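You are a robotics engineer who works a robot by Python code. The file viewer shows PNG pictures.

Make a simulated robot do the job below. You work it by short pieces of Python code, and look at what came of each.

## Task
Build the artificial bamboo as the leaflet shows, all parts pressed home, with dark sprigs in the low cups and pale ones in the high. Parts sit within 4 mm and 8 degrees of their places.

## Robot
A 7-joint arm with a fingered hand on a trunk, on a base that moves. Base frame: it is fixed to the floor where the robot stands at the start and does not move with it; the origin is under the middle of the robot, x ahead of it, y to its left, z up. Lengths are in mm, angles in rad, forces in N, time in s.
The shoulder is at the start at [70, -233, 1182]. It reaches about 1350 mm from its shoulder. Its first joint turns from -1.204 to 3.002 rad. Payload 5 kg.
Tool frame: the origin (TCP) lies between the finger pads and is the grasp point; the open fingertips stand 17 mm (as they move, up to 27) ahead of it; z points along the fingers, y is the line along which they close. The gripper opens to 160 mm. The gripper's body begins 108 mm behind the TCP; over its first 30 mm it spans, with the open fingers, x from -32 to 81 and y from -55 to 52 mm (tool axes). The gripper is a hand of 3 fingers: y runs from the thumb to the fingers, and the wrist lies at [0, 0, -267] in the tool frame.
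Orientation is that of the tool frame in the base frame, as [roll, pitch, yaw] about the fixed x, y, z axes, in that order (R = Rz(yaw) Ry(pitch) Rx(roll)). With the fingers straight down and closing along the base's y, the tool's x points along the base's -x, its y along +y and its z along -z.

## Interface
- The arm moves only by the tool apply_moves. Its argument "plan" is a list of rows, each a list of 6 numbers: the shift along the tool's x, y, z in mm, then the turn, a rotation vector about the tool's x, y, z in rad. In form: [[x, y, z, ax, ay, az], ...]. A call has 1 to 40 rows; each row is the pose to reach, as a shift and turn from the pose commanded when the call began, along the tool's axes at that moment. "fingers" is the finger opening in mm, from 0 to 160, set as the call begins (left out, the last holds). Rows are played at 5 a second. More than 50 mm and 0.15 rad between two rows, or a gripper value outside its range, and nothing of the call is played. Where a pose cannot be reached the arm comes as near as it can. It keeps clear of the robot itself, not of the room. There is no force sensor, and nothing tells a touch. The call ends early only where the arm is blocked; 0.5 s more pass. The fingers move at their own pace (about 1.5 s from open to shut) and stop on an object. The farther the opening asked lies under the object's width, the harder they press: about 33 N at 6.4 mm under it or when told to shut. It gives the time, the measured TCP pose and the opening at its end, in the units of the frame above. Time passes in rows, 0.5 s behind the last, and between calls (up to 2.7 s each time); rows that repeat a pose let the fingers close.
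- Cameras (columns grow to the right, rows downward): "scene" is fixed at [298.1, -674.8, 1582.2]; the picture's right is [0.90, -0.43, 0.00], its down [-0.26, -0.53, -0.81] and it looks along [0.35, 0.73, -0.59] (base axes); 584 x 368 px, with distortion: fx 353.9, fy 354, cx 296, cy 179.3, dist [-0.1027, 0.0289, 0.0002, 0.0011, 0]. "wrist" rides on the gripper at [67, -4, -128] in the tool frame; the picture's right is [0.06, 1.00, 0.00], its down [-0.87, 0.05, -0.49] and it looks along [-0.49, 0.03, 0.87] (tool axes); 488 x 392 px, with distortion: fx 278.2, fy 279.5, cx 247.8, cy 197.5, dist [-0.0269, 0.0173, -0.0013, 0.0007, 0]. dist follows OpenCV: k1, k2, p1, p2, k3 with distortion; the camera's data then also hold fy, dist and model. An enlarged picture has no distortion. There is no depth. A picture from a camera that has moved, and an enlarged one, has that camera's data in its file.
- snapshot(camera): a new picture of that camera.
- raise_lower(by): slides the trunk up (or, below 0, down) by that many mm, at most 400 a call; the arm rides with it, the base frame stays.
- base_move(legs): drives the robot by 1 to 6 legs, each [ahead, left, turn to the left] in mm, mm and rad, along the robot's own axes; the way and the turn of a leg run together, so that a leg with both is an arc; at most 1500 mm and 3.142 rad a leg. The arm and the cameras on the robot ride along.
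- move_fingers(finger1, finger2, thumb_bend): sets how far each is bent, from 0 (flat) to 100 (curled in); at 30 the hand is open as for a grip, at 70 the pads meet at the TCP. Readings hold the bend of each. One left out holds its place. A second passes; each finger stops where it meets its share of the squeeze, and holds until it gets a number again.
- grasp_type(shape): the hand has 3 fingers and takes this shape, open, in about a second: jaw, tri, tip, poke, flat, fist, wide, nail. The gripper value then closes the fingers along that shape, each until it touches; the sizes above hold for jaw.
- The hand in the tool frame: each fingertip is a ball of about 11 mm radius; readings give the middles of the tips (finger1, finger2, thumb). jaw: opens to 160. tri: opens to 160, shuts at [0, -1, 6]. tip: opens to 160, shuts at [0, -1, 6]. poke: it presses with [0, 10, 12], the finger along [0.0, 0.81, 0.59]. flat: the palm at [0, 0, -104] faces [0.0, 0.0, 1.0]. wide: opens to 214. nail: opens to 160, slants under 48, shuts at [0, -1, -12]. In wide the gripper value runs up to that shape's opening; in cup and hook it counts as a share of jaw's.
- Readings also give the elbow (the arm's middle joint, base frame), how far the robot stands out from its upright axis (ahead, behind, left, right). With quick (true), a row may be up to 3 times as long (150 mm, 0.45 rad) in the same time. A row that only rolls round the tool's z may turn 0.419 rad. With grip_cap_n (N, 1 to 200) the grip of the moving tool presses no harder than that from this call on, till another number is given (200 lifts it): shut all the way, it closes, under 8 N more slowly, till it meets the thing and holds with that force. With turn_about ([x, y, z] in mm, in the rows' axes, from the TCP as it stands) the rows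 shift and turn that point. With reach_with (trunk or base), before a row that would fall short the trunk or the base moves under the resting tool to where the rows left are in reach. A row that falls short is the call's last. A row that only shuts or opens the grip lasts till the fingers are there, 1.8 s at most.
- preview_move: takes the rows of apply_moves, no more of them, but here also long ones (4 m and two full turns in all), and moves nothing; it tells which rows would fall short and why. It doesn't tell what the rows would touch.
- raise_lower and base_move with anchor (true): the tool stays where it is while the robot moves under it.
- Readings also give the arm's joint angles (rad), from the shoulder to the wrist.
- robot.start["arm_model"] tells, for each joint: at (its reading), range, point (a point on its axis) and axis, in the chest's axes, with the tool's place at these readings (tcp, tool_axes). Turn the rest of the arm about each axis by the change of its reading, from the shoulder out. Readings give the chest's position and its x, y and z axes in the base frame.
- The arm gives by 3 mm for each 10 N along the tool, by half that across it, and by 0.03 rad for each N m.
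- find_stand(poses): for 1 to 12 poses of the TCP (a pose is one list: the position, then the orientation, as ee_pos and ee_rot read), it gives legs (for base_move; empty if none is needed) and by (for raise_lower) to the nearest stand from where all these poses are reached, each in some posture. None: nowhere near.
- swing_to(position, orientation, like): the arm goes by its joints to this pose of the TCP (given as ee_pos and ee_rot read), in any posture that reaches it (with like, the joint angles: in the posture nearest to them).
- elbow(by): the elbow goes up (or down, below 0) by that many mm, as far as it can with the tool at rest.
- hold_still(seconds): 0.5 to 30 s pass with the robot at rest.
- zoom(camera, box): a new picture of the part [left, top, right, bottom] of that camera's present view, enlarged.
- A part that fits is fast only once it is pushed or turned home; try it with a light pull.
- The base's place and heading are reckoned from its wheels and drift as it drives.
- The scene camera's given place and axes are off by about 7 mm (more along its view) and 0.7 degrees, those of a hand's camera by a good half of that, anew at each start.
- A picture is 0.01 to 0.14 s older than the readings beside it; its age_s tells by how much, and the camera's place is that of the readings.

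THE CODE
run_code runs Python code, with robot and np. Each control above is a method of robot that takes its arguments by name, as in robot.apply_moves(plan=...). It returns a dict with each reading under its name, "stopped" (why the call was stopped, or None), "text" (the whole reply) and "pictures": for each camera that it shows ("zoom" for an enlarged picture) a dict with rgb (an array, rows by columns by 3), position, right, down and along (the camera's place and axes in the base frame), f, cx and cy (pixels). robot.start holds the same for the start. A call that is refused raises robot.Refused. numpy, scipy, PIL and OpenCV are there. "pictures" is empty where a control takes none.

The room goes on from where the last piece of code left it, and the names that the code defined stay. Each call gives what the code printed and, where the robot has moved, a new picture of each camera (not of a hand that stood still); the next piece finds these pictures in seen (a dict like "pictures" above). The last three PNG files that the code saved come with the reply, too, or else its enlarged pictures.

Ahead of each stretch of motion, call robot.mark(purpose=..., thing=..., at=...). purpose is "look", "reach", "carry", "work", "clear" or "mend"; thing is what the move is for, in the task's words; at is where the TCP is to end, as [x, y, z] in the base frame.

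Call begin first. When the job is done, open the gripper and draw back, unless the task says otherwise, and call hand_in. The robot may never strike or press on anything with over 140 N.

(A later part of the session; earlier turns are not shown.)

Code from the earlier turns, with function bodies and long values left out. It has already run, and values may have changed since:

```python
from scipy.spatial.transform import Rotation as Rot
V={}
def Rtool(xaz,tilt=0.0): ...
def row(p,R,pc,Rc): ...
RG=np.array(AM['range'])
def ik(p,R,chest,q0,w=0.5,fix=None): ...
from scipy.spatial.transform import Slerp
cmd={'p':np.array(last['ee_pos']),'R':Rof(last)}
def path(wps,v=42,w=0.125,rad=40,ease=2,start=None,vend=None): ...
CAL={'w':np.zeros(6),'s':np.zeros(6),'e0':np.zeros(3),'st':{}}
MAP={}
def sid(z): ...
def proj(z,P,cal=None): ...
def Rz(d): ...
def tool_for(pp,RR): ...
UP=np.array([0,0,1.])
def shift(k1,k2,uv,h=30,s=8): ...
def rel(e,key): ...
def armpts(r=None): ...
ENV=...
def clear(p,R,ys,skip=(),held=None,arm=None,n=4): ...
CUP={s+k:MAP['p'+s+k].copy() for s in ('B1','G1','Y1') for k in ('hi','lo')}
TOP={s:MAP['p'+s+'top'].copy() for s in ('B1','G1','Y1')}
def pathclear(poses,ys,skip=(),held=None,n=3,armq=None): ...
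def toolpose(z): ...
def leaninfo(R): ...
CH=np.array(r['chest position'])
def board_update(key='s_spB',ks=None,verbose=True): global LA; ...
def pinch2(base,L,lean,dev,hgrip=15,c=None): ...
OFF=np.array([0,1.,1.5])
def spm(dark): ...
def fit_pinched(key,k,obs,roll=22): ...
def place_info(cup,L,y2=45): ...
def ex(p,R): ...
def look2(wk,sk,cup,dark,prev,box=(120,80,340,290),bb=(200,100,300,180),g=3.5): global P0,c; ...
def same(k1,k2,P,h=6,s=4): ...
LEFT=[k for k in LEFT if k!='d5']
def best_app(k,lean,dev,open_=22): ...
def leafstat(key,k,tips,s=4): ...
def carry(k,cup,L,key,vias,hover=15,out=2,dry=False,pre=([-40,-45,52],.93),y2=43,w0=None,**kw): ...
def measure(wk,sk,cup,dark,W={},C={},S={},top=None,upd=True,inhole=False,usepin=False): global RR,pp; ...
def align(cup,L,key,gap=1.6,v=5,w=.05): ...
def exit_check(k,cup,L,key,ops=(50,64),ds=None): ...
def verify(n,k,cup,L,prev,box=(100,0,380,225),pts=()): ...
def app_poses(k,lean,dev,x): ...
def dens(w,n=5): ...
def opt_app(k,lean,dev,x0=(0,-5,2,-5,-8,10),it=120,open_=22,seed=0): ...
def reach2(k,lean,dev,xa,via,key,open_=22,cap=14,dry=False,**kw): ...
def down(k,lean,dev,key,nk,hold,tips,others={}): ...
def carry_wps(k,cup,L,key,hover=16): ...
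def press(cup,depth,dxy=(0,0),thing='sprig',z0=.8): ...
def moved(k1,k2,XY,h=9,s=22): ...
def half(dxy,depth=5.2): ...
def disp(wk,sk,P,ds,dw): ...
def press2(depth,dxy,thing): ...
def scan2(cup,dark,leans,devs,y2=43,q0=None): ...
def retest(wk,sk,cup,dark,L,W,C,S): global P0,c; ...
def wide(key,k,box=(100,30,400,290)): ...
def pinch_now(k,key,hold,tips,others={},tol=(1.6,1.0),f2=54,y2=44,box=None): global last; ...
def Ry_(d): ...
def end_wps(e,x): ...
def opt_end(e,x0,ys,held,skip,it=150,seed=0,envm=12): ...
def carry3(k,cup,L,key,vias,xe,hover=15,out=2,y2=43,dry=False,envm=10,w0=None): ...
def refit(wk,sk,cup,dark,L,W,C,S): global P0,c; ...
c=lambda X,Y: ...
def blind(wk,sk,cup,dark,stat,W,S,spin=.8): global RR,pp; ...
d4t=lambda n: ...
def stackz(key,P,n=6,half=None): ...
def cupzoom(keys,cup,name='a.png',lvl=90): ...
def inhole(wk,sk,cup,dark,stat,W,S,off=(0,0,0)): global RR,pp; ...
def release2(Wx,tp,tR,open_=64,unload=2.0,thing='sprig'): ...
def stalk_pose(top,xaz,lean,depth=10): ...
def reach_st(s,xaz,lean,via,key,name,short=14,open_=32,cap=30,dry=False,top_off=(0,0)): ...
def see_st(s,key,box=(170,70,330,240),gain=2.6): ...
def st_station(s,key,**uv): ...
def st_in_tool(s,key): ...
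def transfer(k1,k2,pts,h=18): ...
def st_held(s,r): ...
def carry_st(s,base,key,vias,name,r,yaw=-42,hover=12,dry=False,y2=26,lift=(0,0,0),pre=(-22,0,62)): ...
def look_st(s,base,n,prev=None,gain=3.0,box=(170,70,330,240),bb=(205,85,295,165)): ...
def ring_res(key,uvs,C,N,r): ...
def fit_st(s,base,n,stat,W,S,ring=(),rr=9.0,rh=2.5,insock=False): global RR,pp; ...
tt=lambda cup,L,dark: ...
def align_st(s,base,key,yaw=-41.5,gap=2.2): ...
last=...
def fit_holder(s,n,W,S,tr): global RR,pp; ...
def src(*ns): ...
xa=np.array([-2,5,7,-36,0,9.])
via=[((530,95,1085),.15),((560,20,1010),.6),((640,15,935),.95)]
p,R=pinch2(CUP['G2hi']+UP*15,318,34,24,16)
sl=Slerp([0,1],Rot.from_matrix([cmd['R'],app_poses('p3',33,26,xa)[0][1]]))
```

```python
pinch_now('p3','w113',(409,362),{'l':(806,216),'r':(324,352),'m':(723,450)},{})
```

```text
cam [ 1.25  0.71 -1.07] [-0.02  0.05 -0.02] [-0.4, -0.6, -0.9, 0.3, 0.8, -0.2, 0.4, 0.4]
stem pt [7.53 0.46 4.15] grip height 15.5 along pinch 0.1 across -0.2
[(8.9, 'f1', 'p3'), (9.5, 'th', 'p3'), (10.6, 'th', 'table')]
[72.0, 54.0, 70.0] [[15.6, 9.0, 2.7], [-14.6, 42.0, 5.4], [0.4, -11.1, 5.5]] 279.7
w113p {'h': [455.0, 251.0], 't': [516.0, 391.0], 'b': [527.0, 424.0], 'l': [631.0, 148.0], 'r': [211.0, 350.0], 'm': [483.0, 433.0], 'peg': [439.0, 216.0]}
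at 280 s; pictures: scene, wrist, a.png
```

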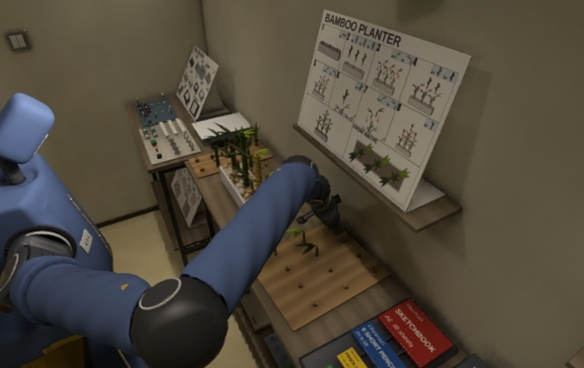

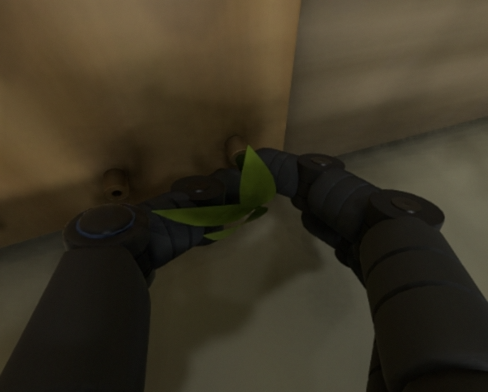

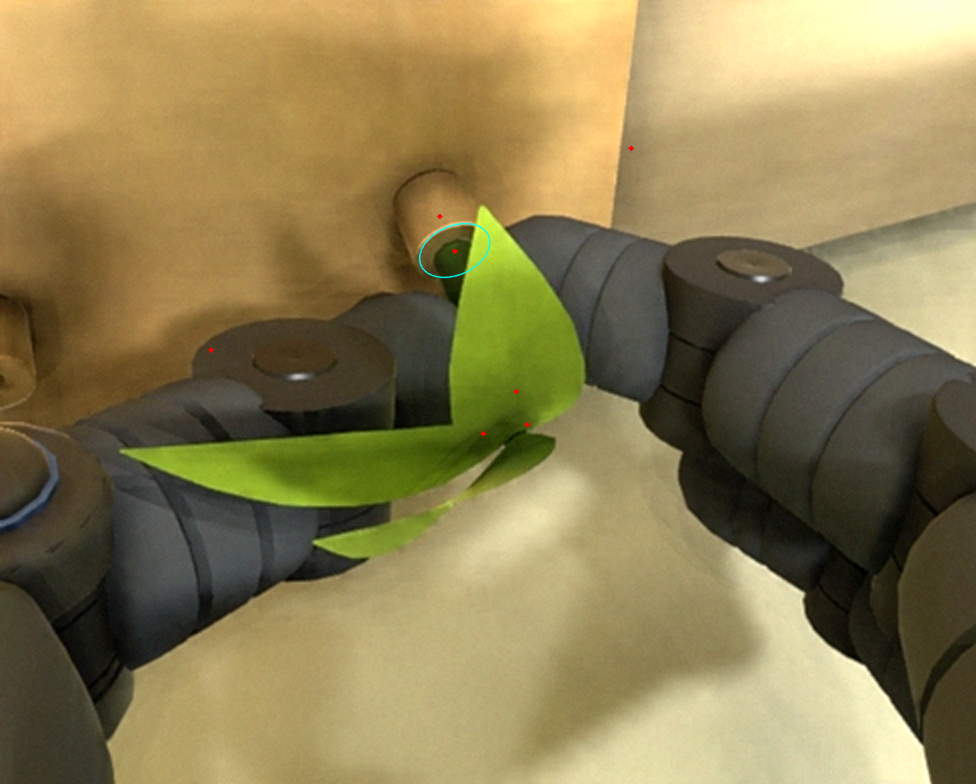

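```python
fit_pinched('w113p','p3',[('l',(483,206),3),('r',(121,452),3),('m',(313,543),3)],roll=26)
LEFT.remove('p3');place_info('G2hi',318,y2=43)
for dz in (-2,15,40,70):
    p,R=tool_for(CUP['G2hi']+UP*dz,Rz(318));q,e,pts=ik(p,R,CH,np.array([2.5,.2,-2.4,1.6,-.9,1.4,-.8]),w=1)
    print(dz,q.round(2),[x for x in clear(p,R,(8,43,-10) if dz<20 else (43,43,-44),arm=pts,n=40) if x[2] in ENV][:4])
```

```text
fit [750.23  16.93 801.18] tilt [-2.11 -0.3 ] yaw -146.3 sd [0.54 0.51 0.72] [0.4  0.52 0.49] res [-0.3  0.   0.4 -0.3  0.   0.1 -0.1 -0.4  0.3]
grip pt [7.39 0.57 3.56] stem [-0.38  0.35 -0.86] line.stem 3.6
G2hi (31, 323) [ 2.48  0.28 -2.22  1.46 -1.24  1.43 -0.64] 0.0 [(6.0, 'th', 'G2'), (7.5, 'f1', 'G2'), (12.0, 'f2', 'G2'), (21.8, 'f2', 'd3'), (23.9, 'cam', 'shelf')]
-2 [ 2.51  0.29 -2.26  1.49 -1.08  1.44 -0.51] [(23.7, 'cam', 'shelf'), (26.4, 'palm', 'leaflet'), (26.4, 'arm', 'leaflet'), (36.2, 'cam', 'leaflet')]
15 [ 2.54  0.26 -2.29  1.47 -1.09  1.49 -0.54] [(27.3, 'palm', 'leaflet'), (27.3, 'arm', 'leaflet'), (28.8, 'cam', 'shelf'), (37.8, 'cam', 'leaflet')]
40 [ 2.58  0.22 -2.35  1.43 -1.08  1.56 -0.58] [(28.9, 'palm', 'leaflet'), (28.9, 'arm', 'leaflet'), (40.9, 'cam', 'leaflet'), (44.2, 'cam', 'shelf')]
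70 [ 2.62  0.18 -2.42  1.39 -1.05  1.64 -0.59] [(31.3, 'palm', 'leaflet'), (31.4, 'arm', 'leaflet'), (45.0, 'cam', 'leaflet'), (58.2, 'palm', 'wall')]
at 280 s; pictures: none, as the robot has not moved
```

```python
vias=[((560,40,1030),.1),((540,150,1110),.4),((560,232,1118),.75)]
carry('p3','G2hi',318,'w113p',vias,pre=([0,-3,52],.97),out=1.5,dry=True)
```

```text
27 [(4.3, 'held', 'G2'), (4.7, 'f2', 'p4'), (11.8, 'th', 'G2'), (14.5, 'f1', 'G2'), (17.4, 'f1', 'p4'), (20.1, 'palm', 'leaflet'), (20.2, 'arm', 'leaflet')]
DRY every row is in reach
at 280 s; pictures: scene, wrist
```

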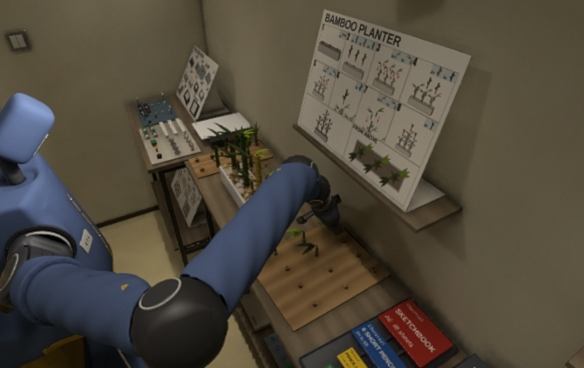

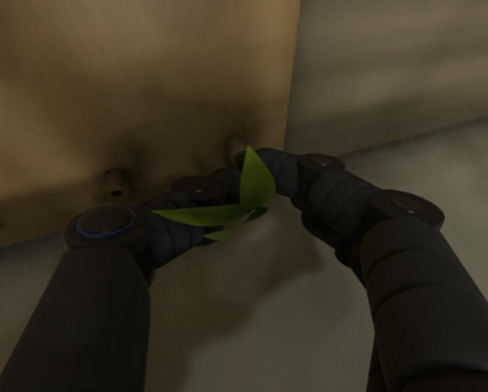

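```python
vias=[((650,-5,922),0.0),((545,5,1015),.1),((520,135,1108),.4),((556,236,1118),.75)]
carry('p3','G2hi',318,'w113p',vias,pre=([0,0,52],.97),out=1.5,dry=True,w0=2)
```

```text
27 [(4.3, 'held', 'G2'), (11.8, 'th', 'G2'), (14.5, 'f1', 'G2'), (21.4, 'held', 'table'), (22.1, 'palm', 'leaflet'), (22.2, 'arm', 'leaflet'), (22.5, 'f2', 'G2')]
DRY every row is in reach
at 280 s; pictures: scene, wrist
```

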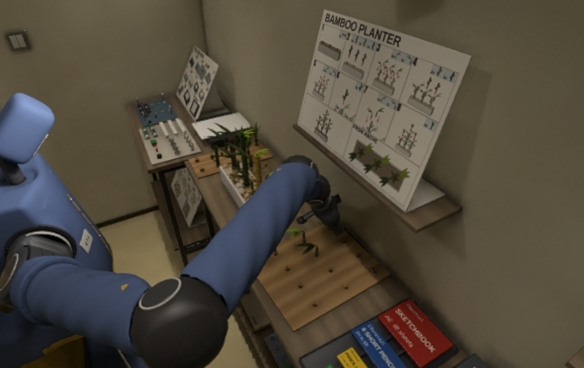

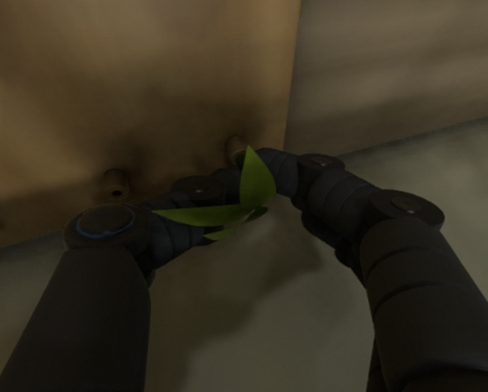

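```python
carry('p3','G2hi',318,'w113p',vias,pre=([0,0,52],.97),out=1.5,w0=2)
look2('w114','s114','G2hi',False,'w113p');
```

```text
27 [(4.3, 'held', 'G2'), (11.8, 'th', 'G2'), (14.5, 'f1', 'G2'), (21.4, 'held', 'table'), (22.1, 'palm', 'leaflet'), (22.2, 'arm', 'leaflet'), (22.5, 'f2', 'G2')]
t 285.6 n 27 ee [580.9, 258.3, 1063.5] err [-1.9  1.8  0.2] [ 0.16 -0.33  0.26] gap 8.7 tips [[15.6, 9.0, 2.7], [-14.6, 42.0, 5.4], [0.9, -8.9, 4.0]] q [ 2.58  0.28 -2.34  1.52 -0.81  1.48 -0.3 ] stop None
pred peg-cup [-0.42 -0.99  5.99] [-0.45  0.18]
scene crop: cup [456. 779.] {'h': [439.0, 604.0], 't': [403.0, 229.0], 'b': [508.0, 101.0], 'peg': [449.0, 706.0]}
wrist {'h': [531.0, 294.0], 't': [594.0, 434.0], 'b': [594.0, 474.0], 'l': [557.0, 244.0], 'r': [198.0, 488.0], 'm': [388.0, 580.0], 'peg': [515.0, 259.0]} close: peg [360. 481.] cup [319. 426.]
at 286 s; pictures: scene, wrist, a.png, b.png, c.png
```

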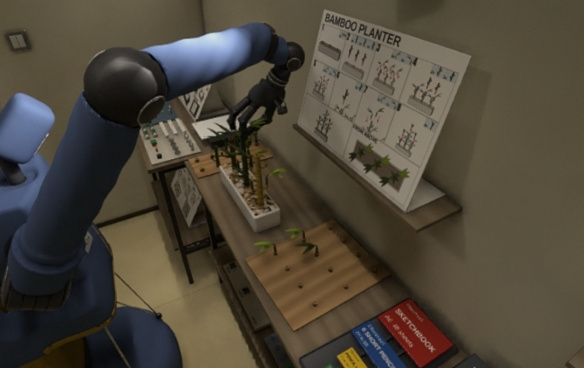

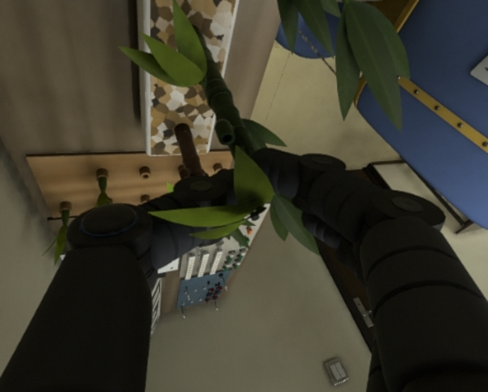

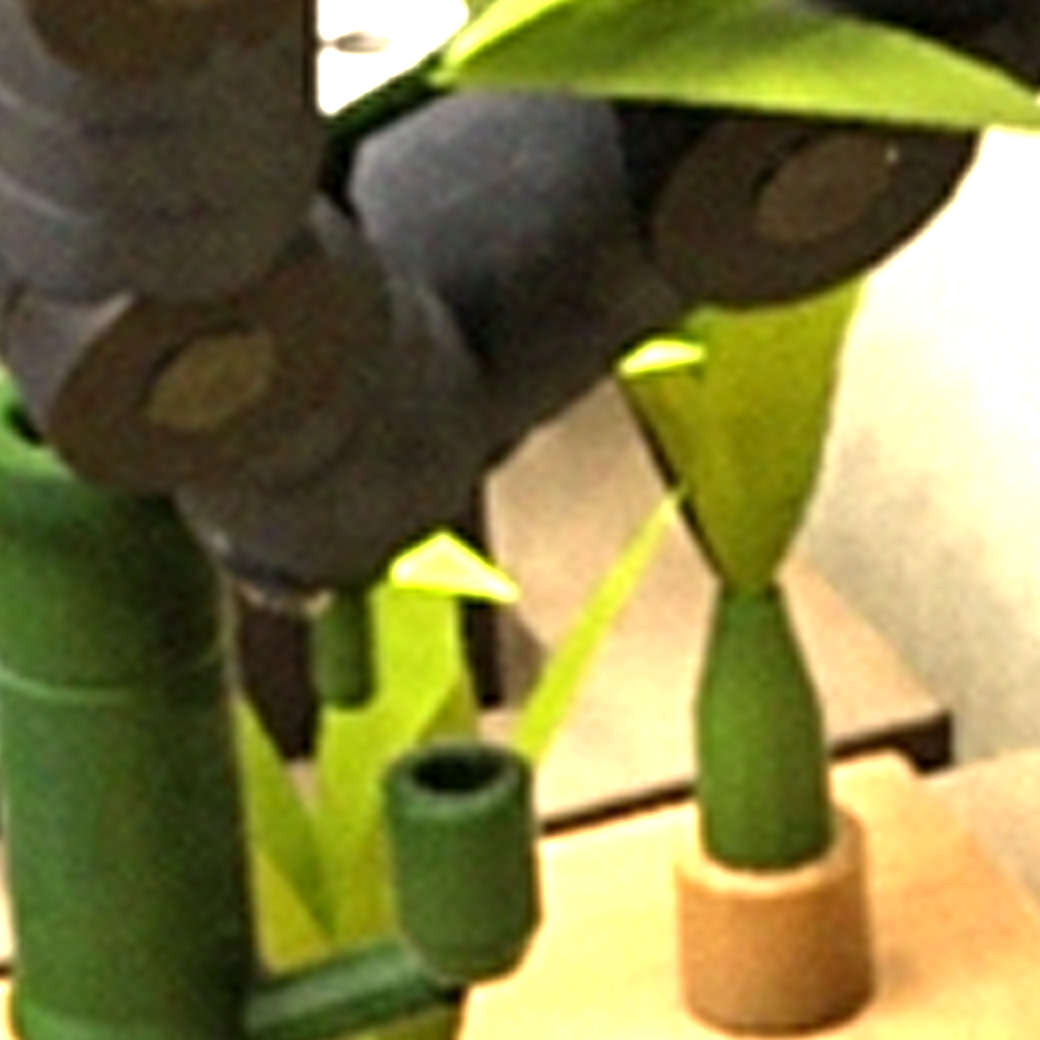

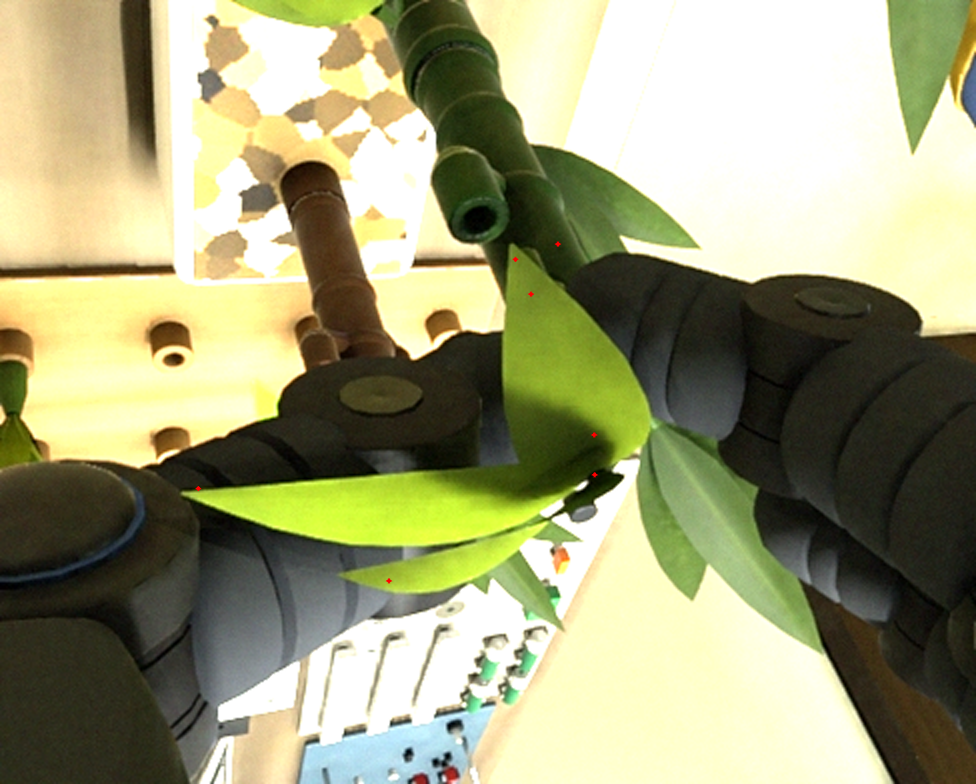

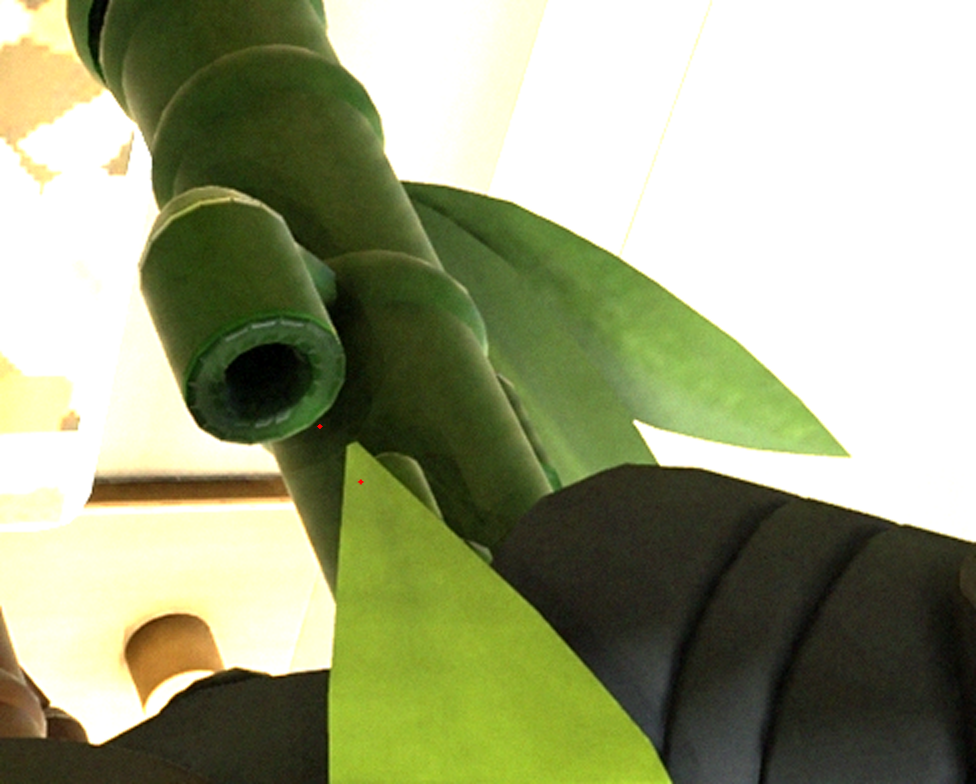

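```python
CAL['st'][sid(V['w114'])]=np.zeros(6)
print(proj('w114b',CUP['G2hi']),proj('w114',CUP['B1hi']),proj('w114',MAP['sB']),proj('w114',CUP['G2lo']+Rz(138)@spm(True)['m']-UP*.8),proj('w114',CUP['G1lo']+Rz(138)@spm(True)['m']-UP*.8))
measure('w114','s114','G2hi',False,W={'l':(512,243),'r':(181,493),'m':(339,575)},C={'cup':(266,382),'peg':(391,478)},S={'cup':(457,774),'b':(440,72),'peg':(345,695)})
e=tool_for(CUP['G2hi']+UP*9.2,Rz(318));pc,Rc=rel(e,'w114');print(pc-cmd['p'],np.degrees(Rot.from_matrix(Rc@cmd['R'].T).as_rotvec()),leaninfo(e[1]))
q,er_,pts=ik(*e,CH,np.array(last['joint angles']),w=1);print(clear(*e,(8,43,-10),arm=pts,n=8))
print(clear(*toolpose('w114'),(8,43,-10),arm=armpts()[0],n=8))
```

```text
[293.14 422.58] [328.86 383.8 ] [321.48 222.43] [826.07 665.32] [676.19 379.41]
cup tri [ 0.86 -0.58 -0.87] [1.52 1.52]
cam [-1.4   1.54  2.  ] [0.04 0.03 0.  ] [0.1, 0.1]
fit [ 576.44  254.27 1043.45] tilt [ 1.22 -0.14] yaw -38.0 sd [0.12 0.22 0.2 ] [0.37 0.32 0.51] res [-0.9  1.6  2.  -1.4 -0.5 -0.7  0.4  0.3 -1.   1.3  1.4 -0.4]
peg-cup [-6.39  1.38  6.82] base-cup [-6.23  1.36 14.41] grip h 16.6
peg [ 576.13  254.55 1035.61] [0.07 0.07] cup [ 582.67  252.91 1029.03] [0.01 0.01] d [-6.54  1.64  6.58]
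[ 6.04 -1.56 -5.14] [-0.18 -1.22 -4.03] (29, 317)
[(12.4, 'th', 'G2'), (12.8, 'f1', 'G2'), (17.5, 'f2', 'G2'), (24.4, 'palm', 'leaflet'), (24.4, 'arm', 'leaflet'), (27.2, 'cam', 'shelf'), (27.3, 'f2', 'd3'), (38.0, 'cam', 'leaflet')]
[(7.8, 'th', 'G2'), (12.1, 'f1', 'G2'), (26.1, 'f2', 'G2'), (29.1, 'arm', 'leaflet'), (29.9, 'palm', 'leaflet'), (30.9, 'f2', 'd3'), (31.6, 'cam', 'shelf'), (40.5, 'cam', 'leaflet')]
at 286 s; pictures: none, as the robot has not moved
```

```python
align('G2hi',318.5,'w114',gap=2.1,v=4)
look2('w115','s115','G2hi',False,'w114');
```

```text
move [ 6.01 -1.53 -4.64] [-0.18 -1.22 -3.53]
t 286.4 n 3 ee [586.9, 256.0, 1060.9] err [-1.9  1.   2.3] [-0.06 -0.05  0.16] gap 8.7 tips [[15.6, 9.0, 2.7], [-14.6, 42.0, 5.4], [0.9, -8.9, 4.0]] q [ 2.57  0.31 -2.31  1.53 -0.84  1.43 -0.25] stop None
pred peg-cup [-0.62  0.3   2.33] [0.39 0.21]
scene crop: cup [456. 778.] {'h': [435.0, 644.0], 't': [405.0, 270.0], 'b': [512.0, 144.0], 'peg': [443.0, 747.0]}
wrist {'h': [541.0, 291.0], 't': [599.0, 428.0], 'b': [594.0, 468.0], 'l': [508.0, 249.0], 'r': [189.0, 488.0], 'm': [337.0, 572.0], 'peg': [527.0, 258.0]} close: peg [392. 479.] cup [372. 449.]
at 286 s; pictures: scene, wrist, a.png, b.png, c.png
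```

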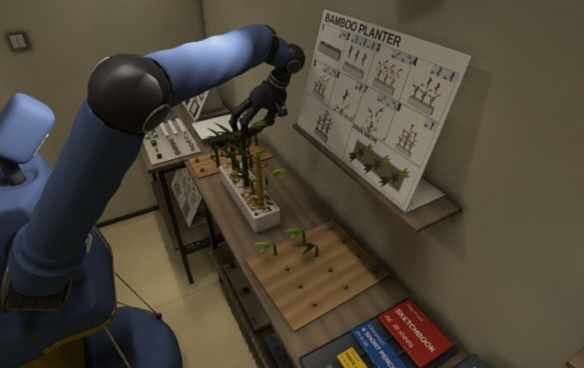

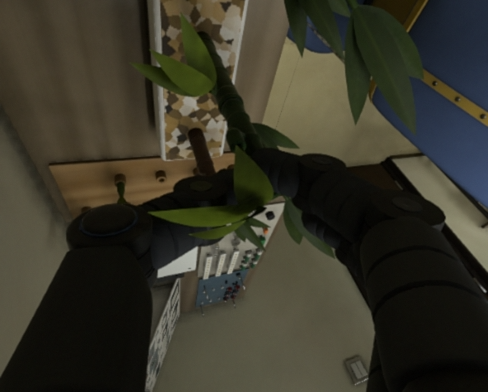

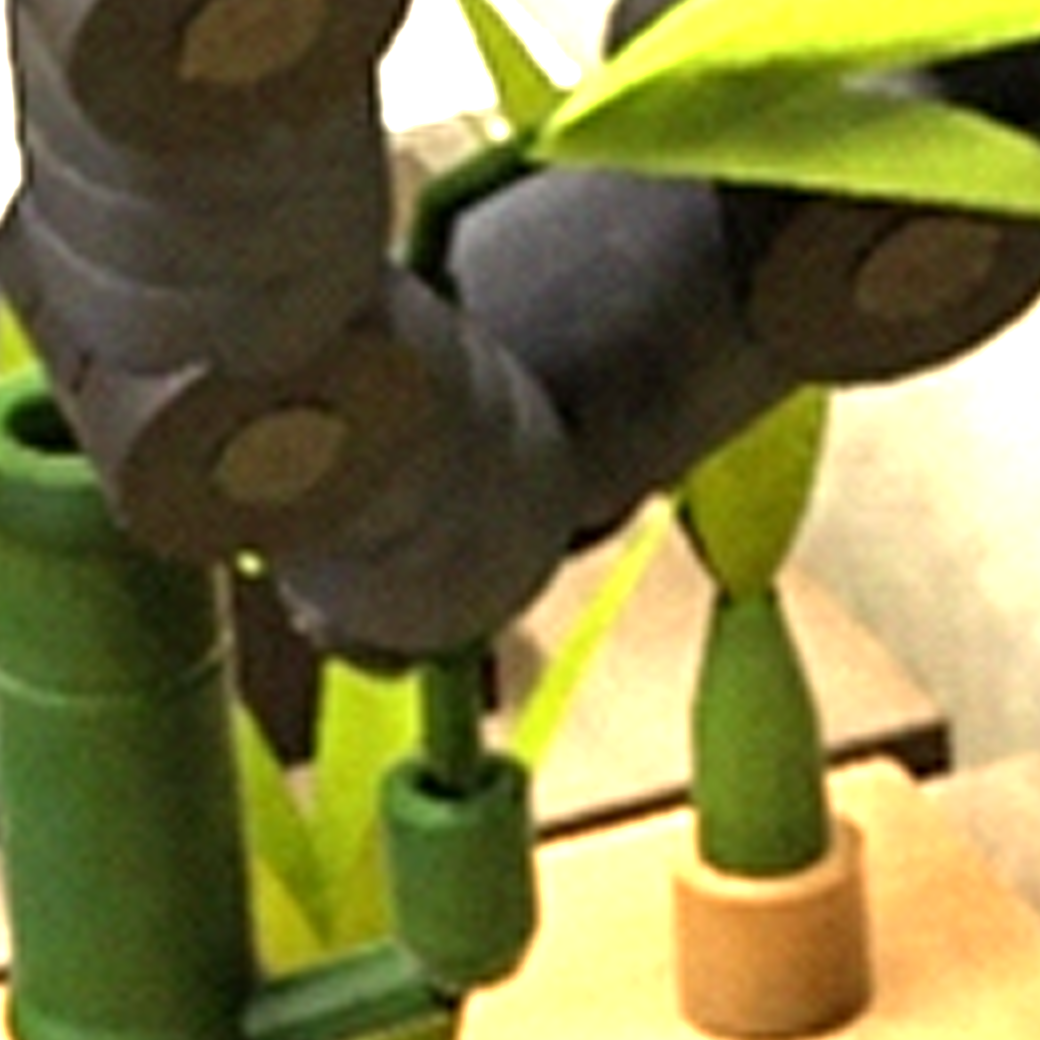

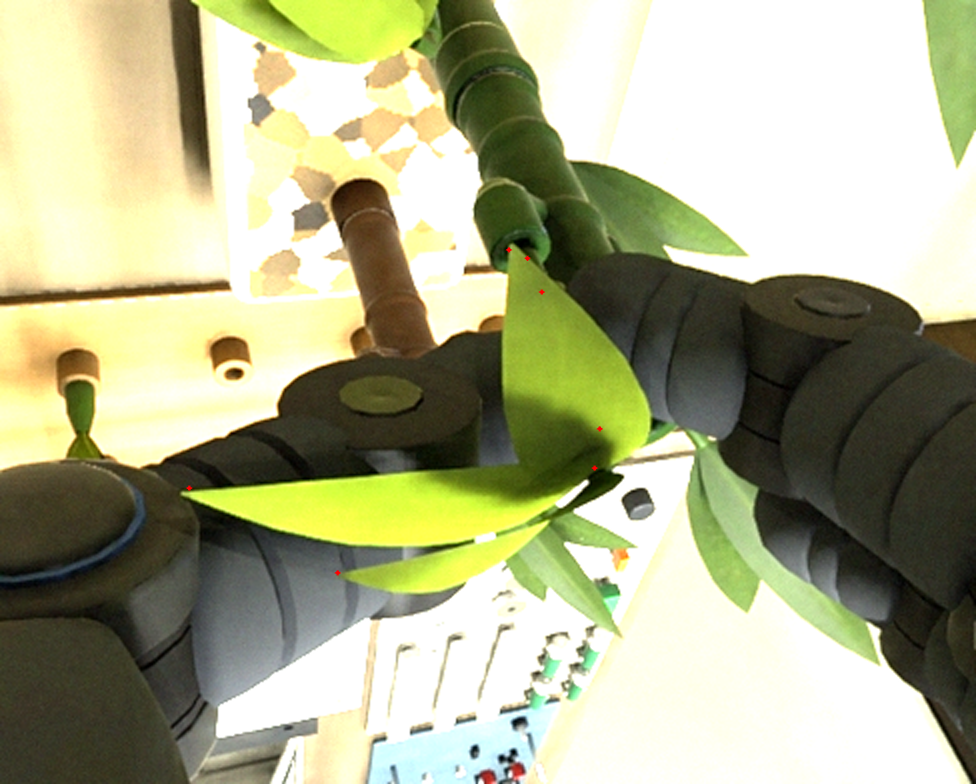

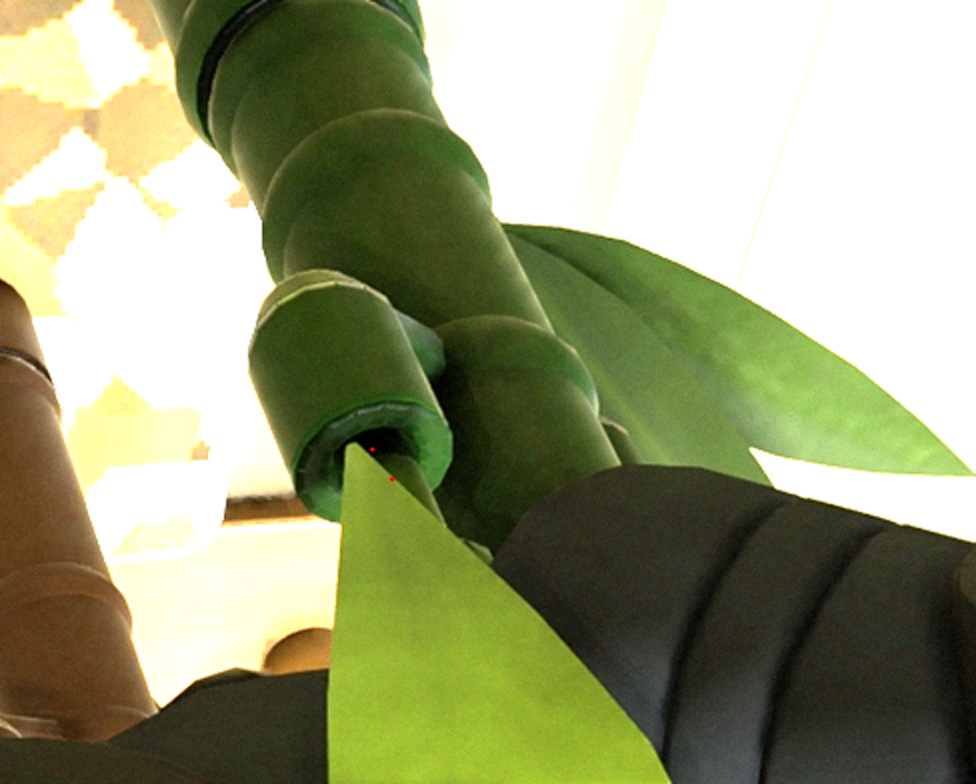

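```python
measure('w115','s115','G2hi',False,W={'l':(512,243),'r':(181,493),'m':(339,575)},C={'cup':(374,462),'peg':(391,479)},S={'cup':(456,778),'b':(535,148),'peg':(455,768)});
cupzoom(['s114','s115'],'G2hi')
```

```text
cup tri [-0.05  0.54  0.06] [0.37 0.37]
cam [-1.28  0.96  1.52] [0.03 0.02 0.01] [0.1, 0.1]
fit [ 582.39  252.42 1038.42] tilt [0.27 0.31] yaw -41.5 sd [0.12 0.23 0.21] [0.36 0.32 0.51] res [-0.9  1.4  1.8 -1.4 -0.4 -0.6 -0.7 -1.9 -1.5  0.7 -1.  -3.3]
peg-cup [-0.31 -0.53  1.78] base-cup [-0.27 -0.49  9.38] grip h 16.6
peg [ 582.3   252.55 1030.43] [0.4 0.4] cup [ 582.67  252.92 1029.03] [0.01 0.01] d [-0.36 -0.36  1.39]
at 286 s; pictures: a.png
```

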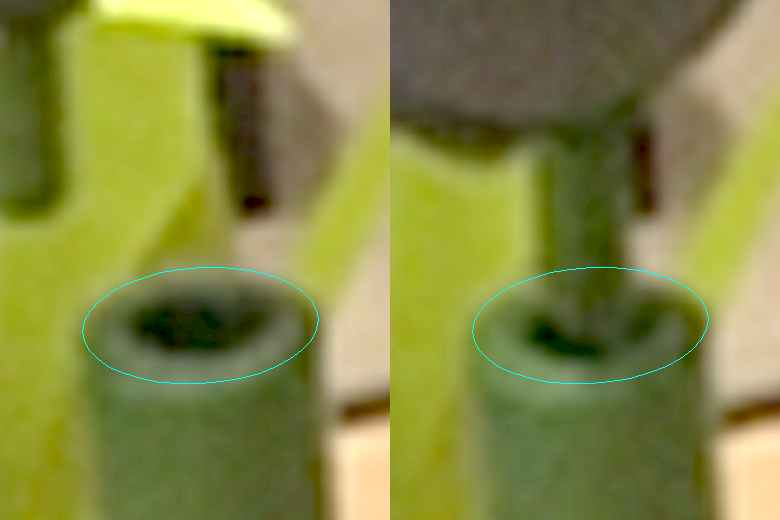

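```python
press('G2hi',9.2+3.6,(0.1,0.6),'pale sprig',z0=.6)
look2('w116','s116','G2hi',False,'w115');
print([same('s115','s116',P,8) for P in (TOP['G1'],TOP['Y2'],CUP['Y2hi'],CUP['G2hi']-UP*14)])
```

```text
t 288.1 n 7 ee [588.3, 257.5, 1047.6] err [-0.6  1.9  1.8] [-0.06 -0.1   0.25] gap 8.7 tips [[15.6, 9.0, 2.7], [-14.6, 42.0, 5.4], [0.9, -8.9, 4.0]] q [ 2.56  0.32 -2.3   1.55 -0.83  1.41 -0.24] stop None
pred peg-cup [-0.14  0.68 -8.98] [0.36 0.33]
scene crop: cup [456. 778.] {'h': [452.0, 792.0], 't': [423.0, 423.0], 'b': [529.0, 297.0], 'peg': [461.0, 893.0]}
wrist {'h': [541.0, 290.0], 't': [599.0, 427.0], 'b': [594.0, 467.0], 'l': [508.0, 249.0], 'r': [188.0, 487.0], 'm': [337.0, 573.0], 'peg': [526.0, 256.0]} close: peg [390. 475.] cup [436. 571.]
[(array([ 0.08, -0.04]), 0.97), (array([0.1 , 0.01]), 1.0), (array([-0.03, -0.01]), 1.0), (array([0.21, 0.16]), 0.99)]
at 288 s; pictures: scene, wrist, a.png, b.png, c.png
```

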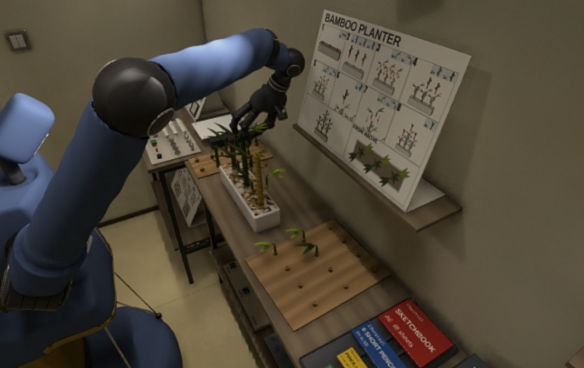

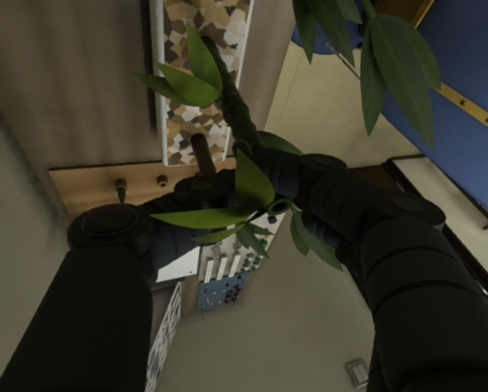

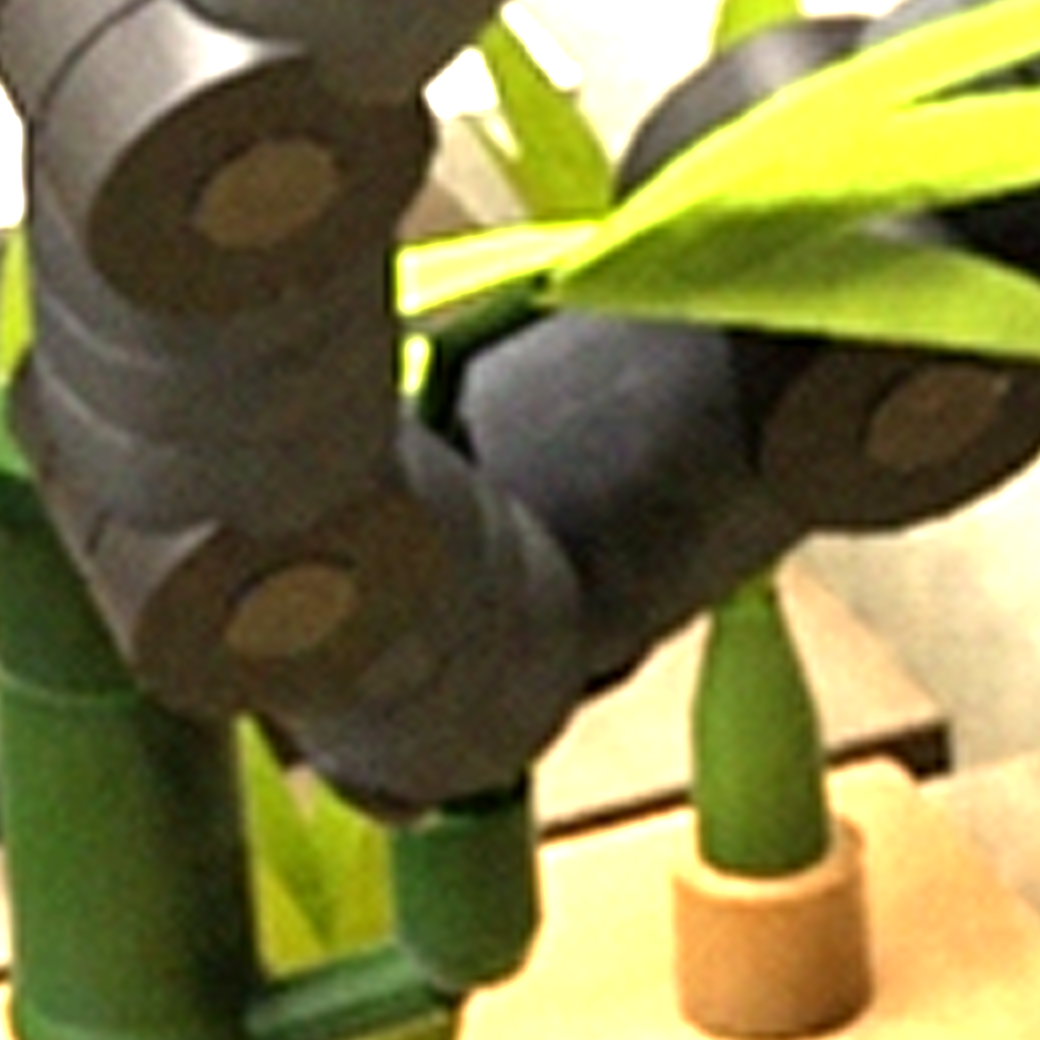

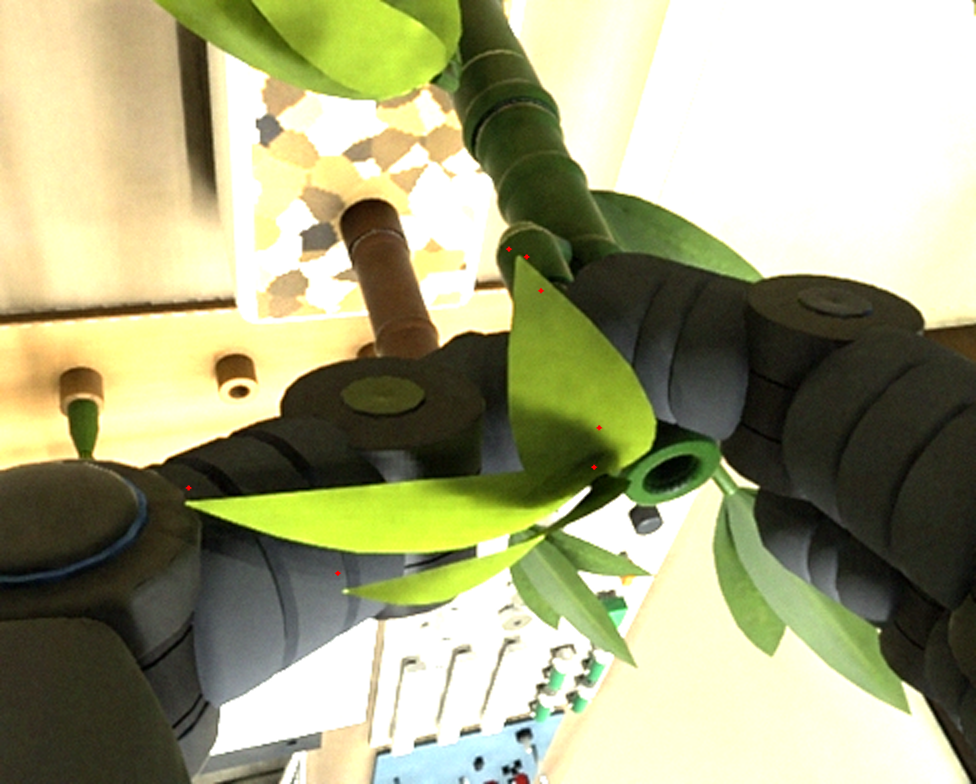

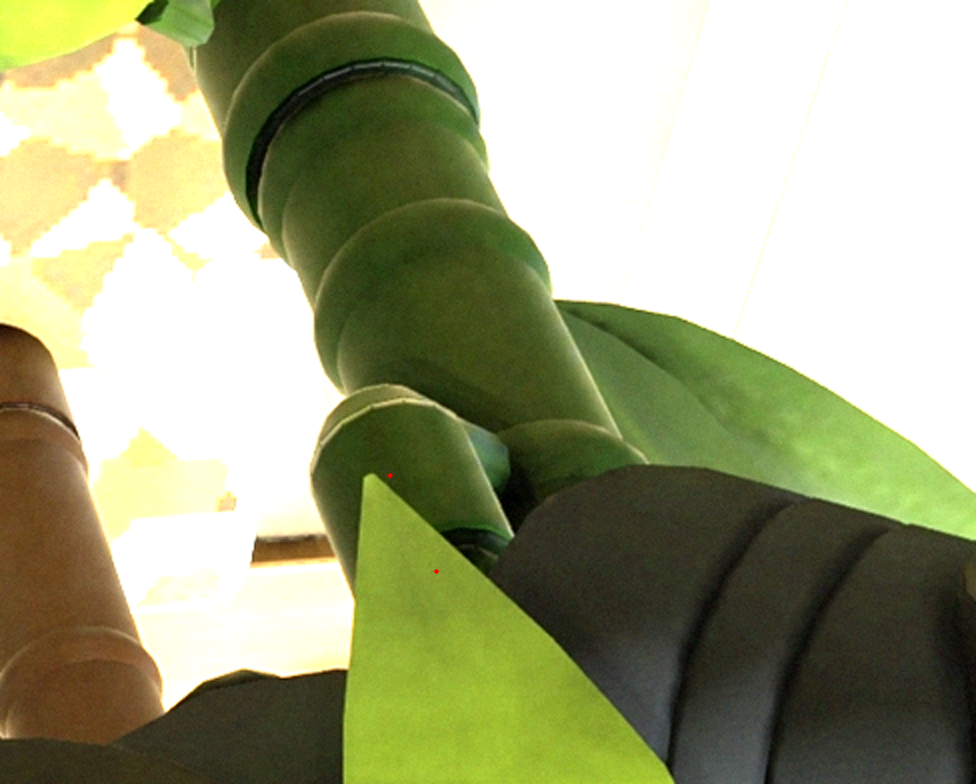

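```python
measure('w116','s116','G2hi',False,W={'l':(519,255),'r':(185,504),'m':(343,591),'top':(673,470)},C={'cup':(436,590)},S={'b':(548,290)},upd=False,inhole=True);
exit_check('p3','G2hi',318,'w116',ops=(56,64,72))
tp,tR=toolpose('w116')
Wx=[(tp+[0,0,25],tR,16),(tp+[-4,3,75],tR,35)]
print(pathclear(path(Wx,start=(tp,tR),v=5,ease=3),(43,43,-44),n=6,armq=np.array(last['joint angles'])))
```

```text
cam [-1.13 -0.03  1.08] [ 0.    0.04 -0.01] [0.4, -0.3, -1.2, 1.2]
fit [ 583.09  252.58 1029.6 ] tilt [ 0.31 -0.32] yaw -41.7 sd [0.4  0.45 0.75] [0.58 0.42 0.54] res [-0.6  0.5  0.8 -0.5  0.  -0.4 -0.6 -1.   0.8 -0.6]
peg-cup [ 0.38 -0.29 -7.04] base-cup [ 0.42 -0.33  0.56] grip h 14.2
56 [0. 0. 1.] [(5.8, 'f2', 'G2'), (11.3, 'th', 'p3'), (16.4, 'f1', 'G2')]
56 [ 0.11 -0.1   1.  ] [(5.8, 'f2', 'G2'), (9.6, 'th', 'p3'), (16.4, 'f1', 'G2')]
56 [-0.11  0.1   1.  ] [(5.8, 'f2', 'G2'), (12.7, 'th', 'p3'), (16.4, 'f1', 'G2')]
64 [0. 0. 1.] [(9.4, 'f2', 'G2'), (13.6, 'th', 'p3'), (17.7, 'f1', 'd1')]
64 [ 0.11 -0.1   1.  ] [(9.4, 'f2', 'G2'), (11.9, 'th', 'p3'), (17.7, 'f1', 'd1')]
64 [-0.11  0.1   1.  ] [(9.4, 'f2', 'G2'), (15.1, 'th', 'p3'), (17.7, 'f1', 'd1')]
72 [0. 0. 1.] [(13.1, 'f2', 'G2'), (15.7, 'f1', 'd1'), (15.8, 'th', 'p3')]
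72 [ 0.11 -0.1   1.  ] [(13.1, 'f2', 'G2'), (14.3, 'th', 'p3'), (15.7, 'f1', 'd1')]
72 [-0.11  0.1   1.  ] [(13.1, 'f2', 'G2'), (15.7, 'f1', 'd1'), (17.4, 'th', 'p3')]
[(10.7, 'f2', 'G2'), (14.0, 'th', 'p3'), (18.8, 'f1', 'd1'), (19.4, 'f1', 'G2'), (22.6, 'f2', 'd3'), (23.7, 'cam', 'shelf')]
at 288 s; pictures: none, as the robot has not moved
```

```python
P=CUP['G2hi']+UP*9.3+Rz(318)@spm(False)['b']
for off in ((0,0),(25,-8),(45,-12)):
    u=proj('s115',P)+off;r_=shift('s115','s116',u,7,24);J=proj('s115',P-UP)-proj('s115',P);print(r_,r_[0]@J/(J@J) if r_ else None)
```

```text
(array([-0.27, -0.69]), 0.72) -0.202017278087692
None None
(array([ 2.81, 35.88]), 0.99) 10.186389002155435
at 288 s; pictures: none, as the robot has not moved
```

```python
release2(Wx,tp,tR,open_=64,unload=2,thing='pale sprig')
verify(117,'p3','G2hi',318,'s116',pts=[CUP['Y2hi'],TOP['Y2']])
board_update('s_spC',ks=LEFT)
for lean,dev in ((8,20),(10,22),(10,15)):
    xa=opt_app('p1',lean,dev,it=80)
```

```text
t 288.5 n 1 ee [587.0, 255.7, 1050.1] err [-1.9  0.1  2.3] [-0.06 -0.1   0.14] gap 10.0 tips [[15.6, 9.0, 2.7], [-14.6, 42.0, 5.4], [0.2, -11.4, 5.2]] q [ 2.56  0.32 -2.3   1.55 -0.83  1.41 -0.24] stop None
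t 291.2 n 7 ee [582.6, 261.3, 1124.5] err [-2.3  2.7  1.7] [-0.06 -0.1   0.14] gap 63.8 tips [[15.0, 41.8, 5.7], [-14.5, 42.7, 5.8], [0.0, -43.7, 5.4]] q [ 2.64  0.25 -2.37  1.45 -0.83  1.56 -0.27] stop None
(array([0.19, 0.1 ]), 0.99)
(array([ 0.08, -0.07]), 0.97)
board [-2.57  4.71  0.37] 3 0.1
[-3.3  8.3 -3.5 -0.5  0.4  3.7] [(8.7, 'th', 'p1'), (8.9, 'f1', 'p1'), (10.3, 'f2', 'p2'), (15.5, 'th', 'd2')]
[-3.9  7.9 -3.6  0.2  1.1  7.4] [(8.7, 'th', 'p1'), (9.1, 'f1', 'p1'), (9.5, 'f2', 'p2'), (18.5, 'th', 'd2')]
[-1.6  9.3  0.4 -1.6 -0.2  4.2] [(8.1, 'f1', 'p1'), (8.5, 'th', 'p1'), (10.3, 'th', 'd2'), (11.8, 'f2', 'p2')]
at 291 s; pictures: scene, wrist, a.png, b.png
```

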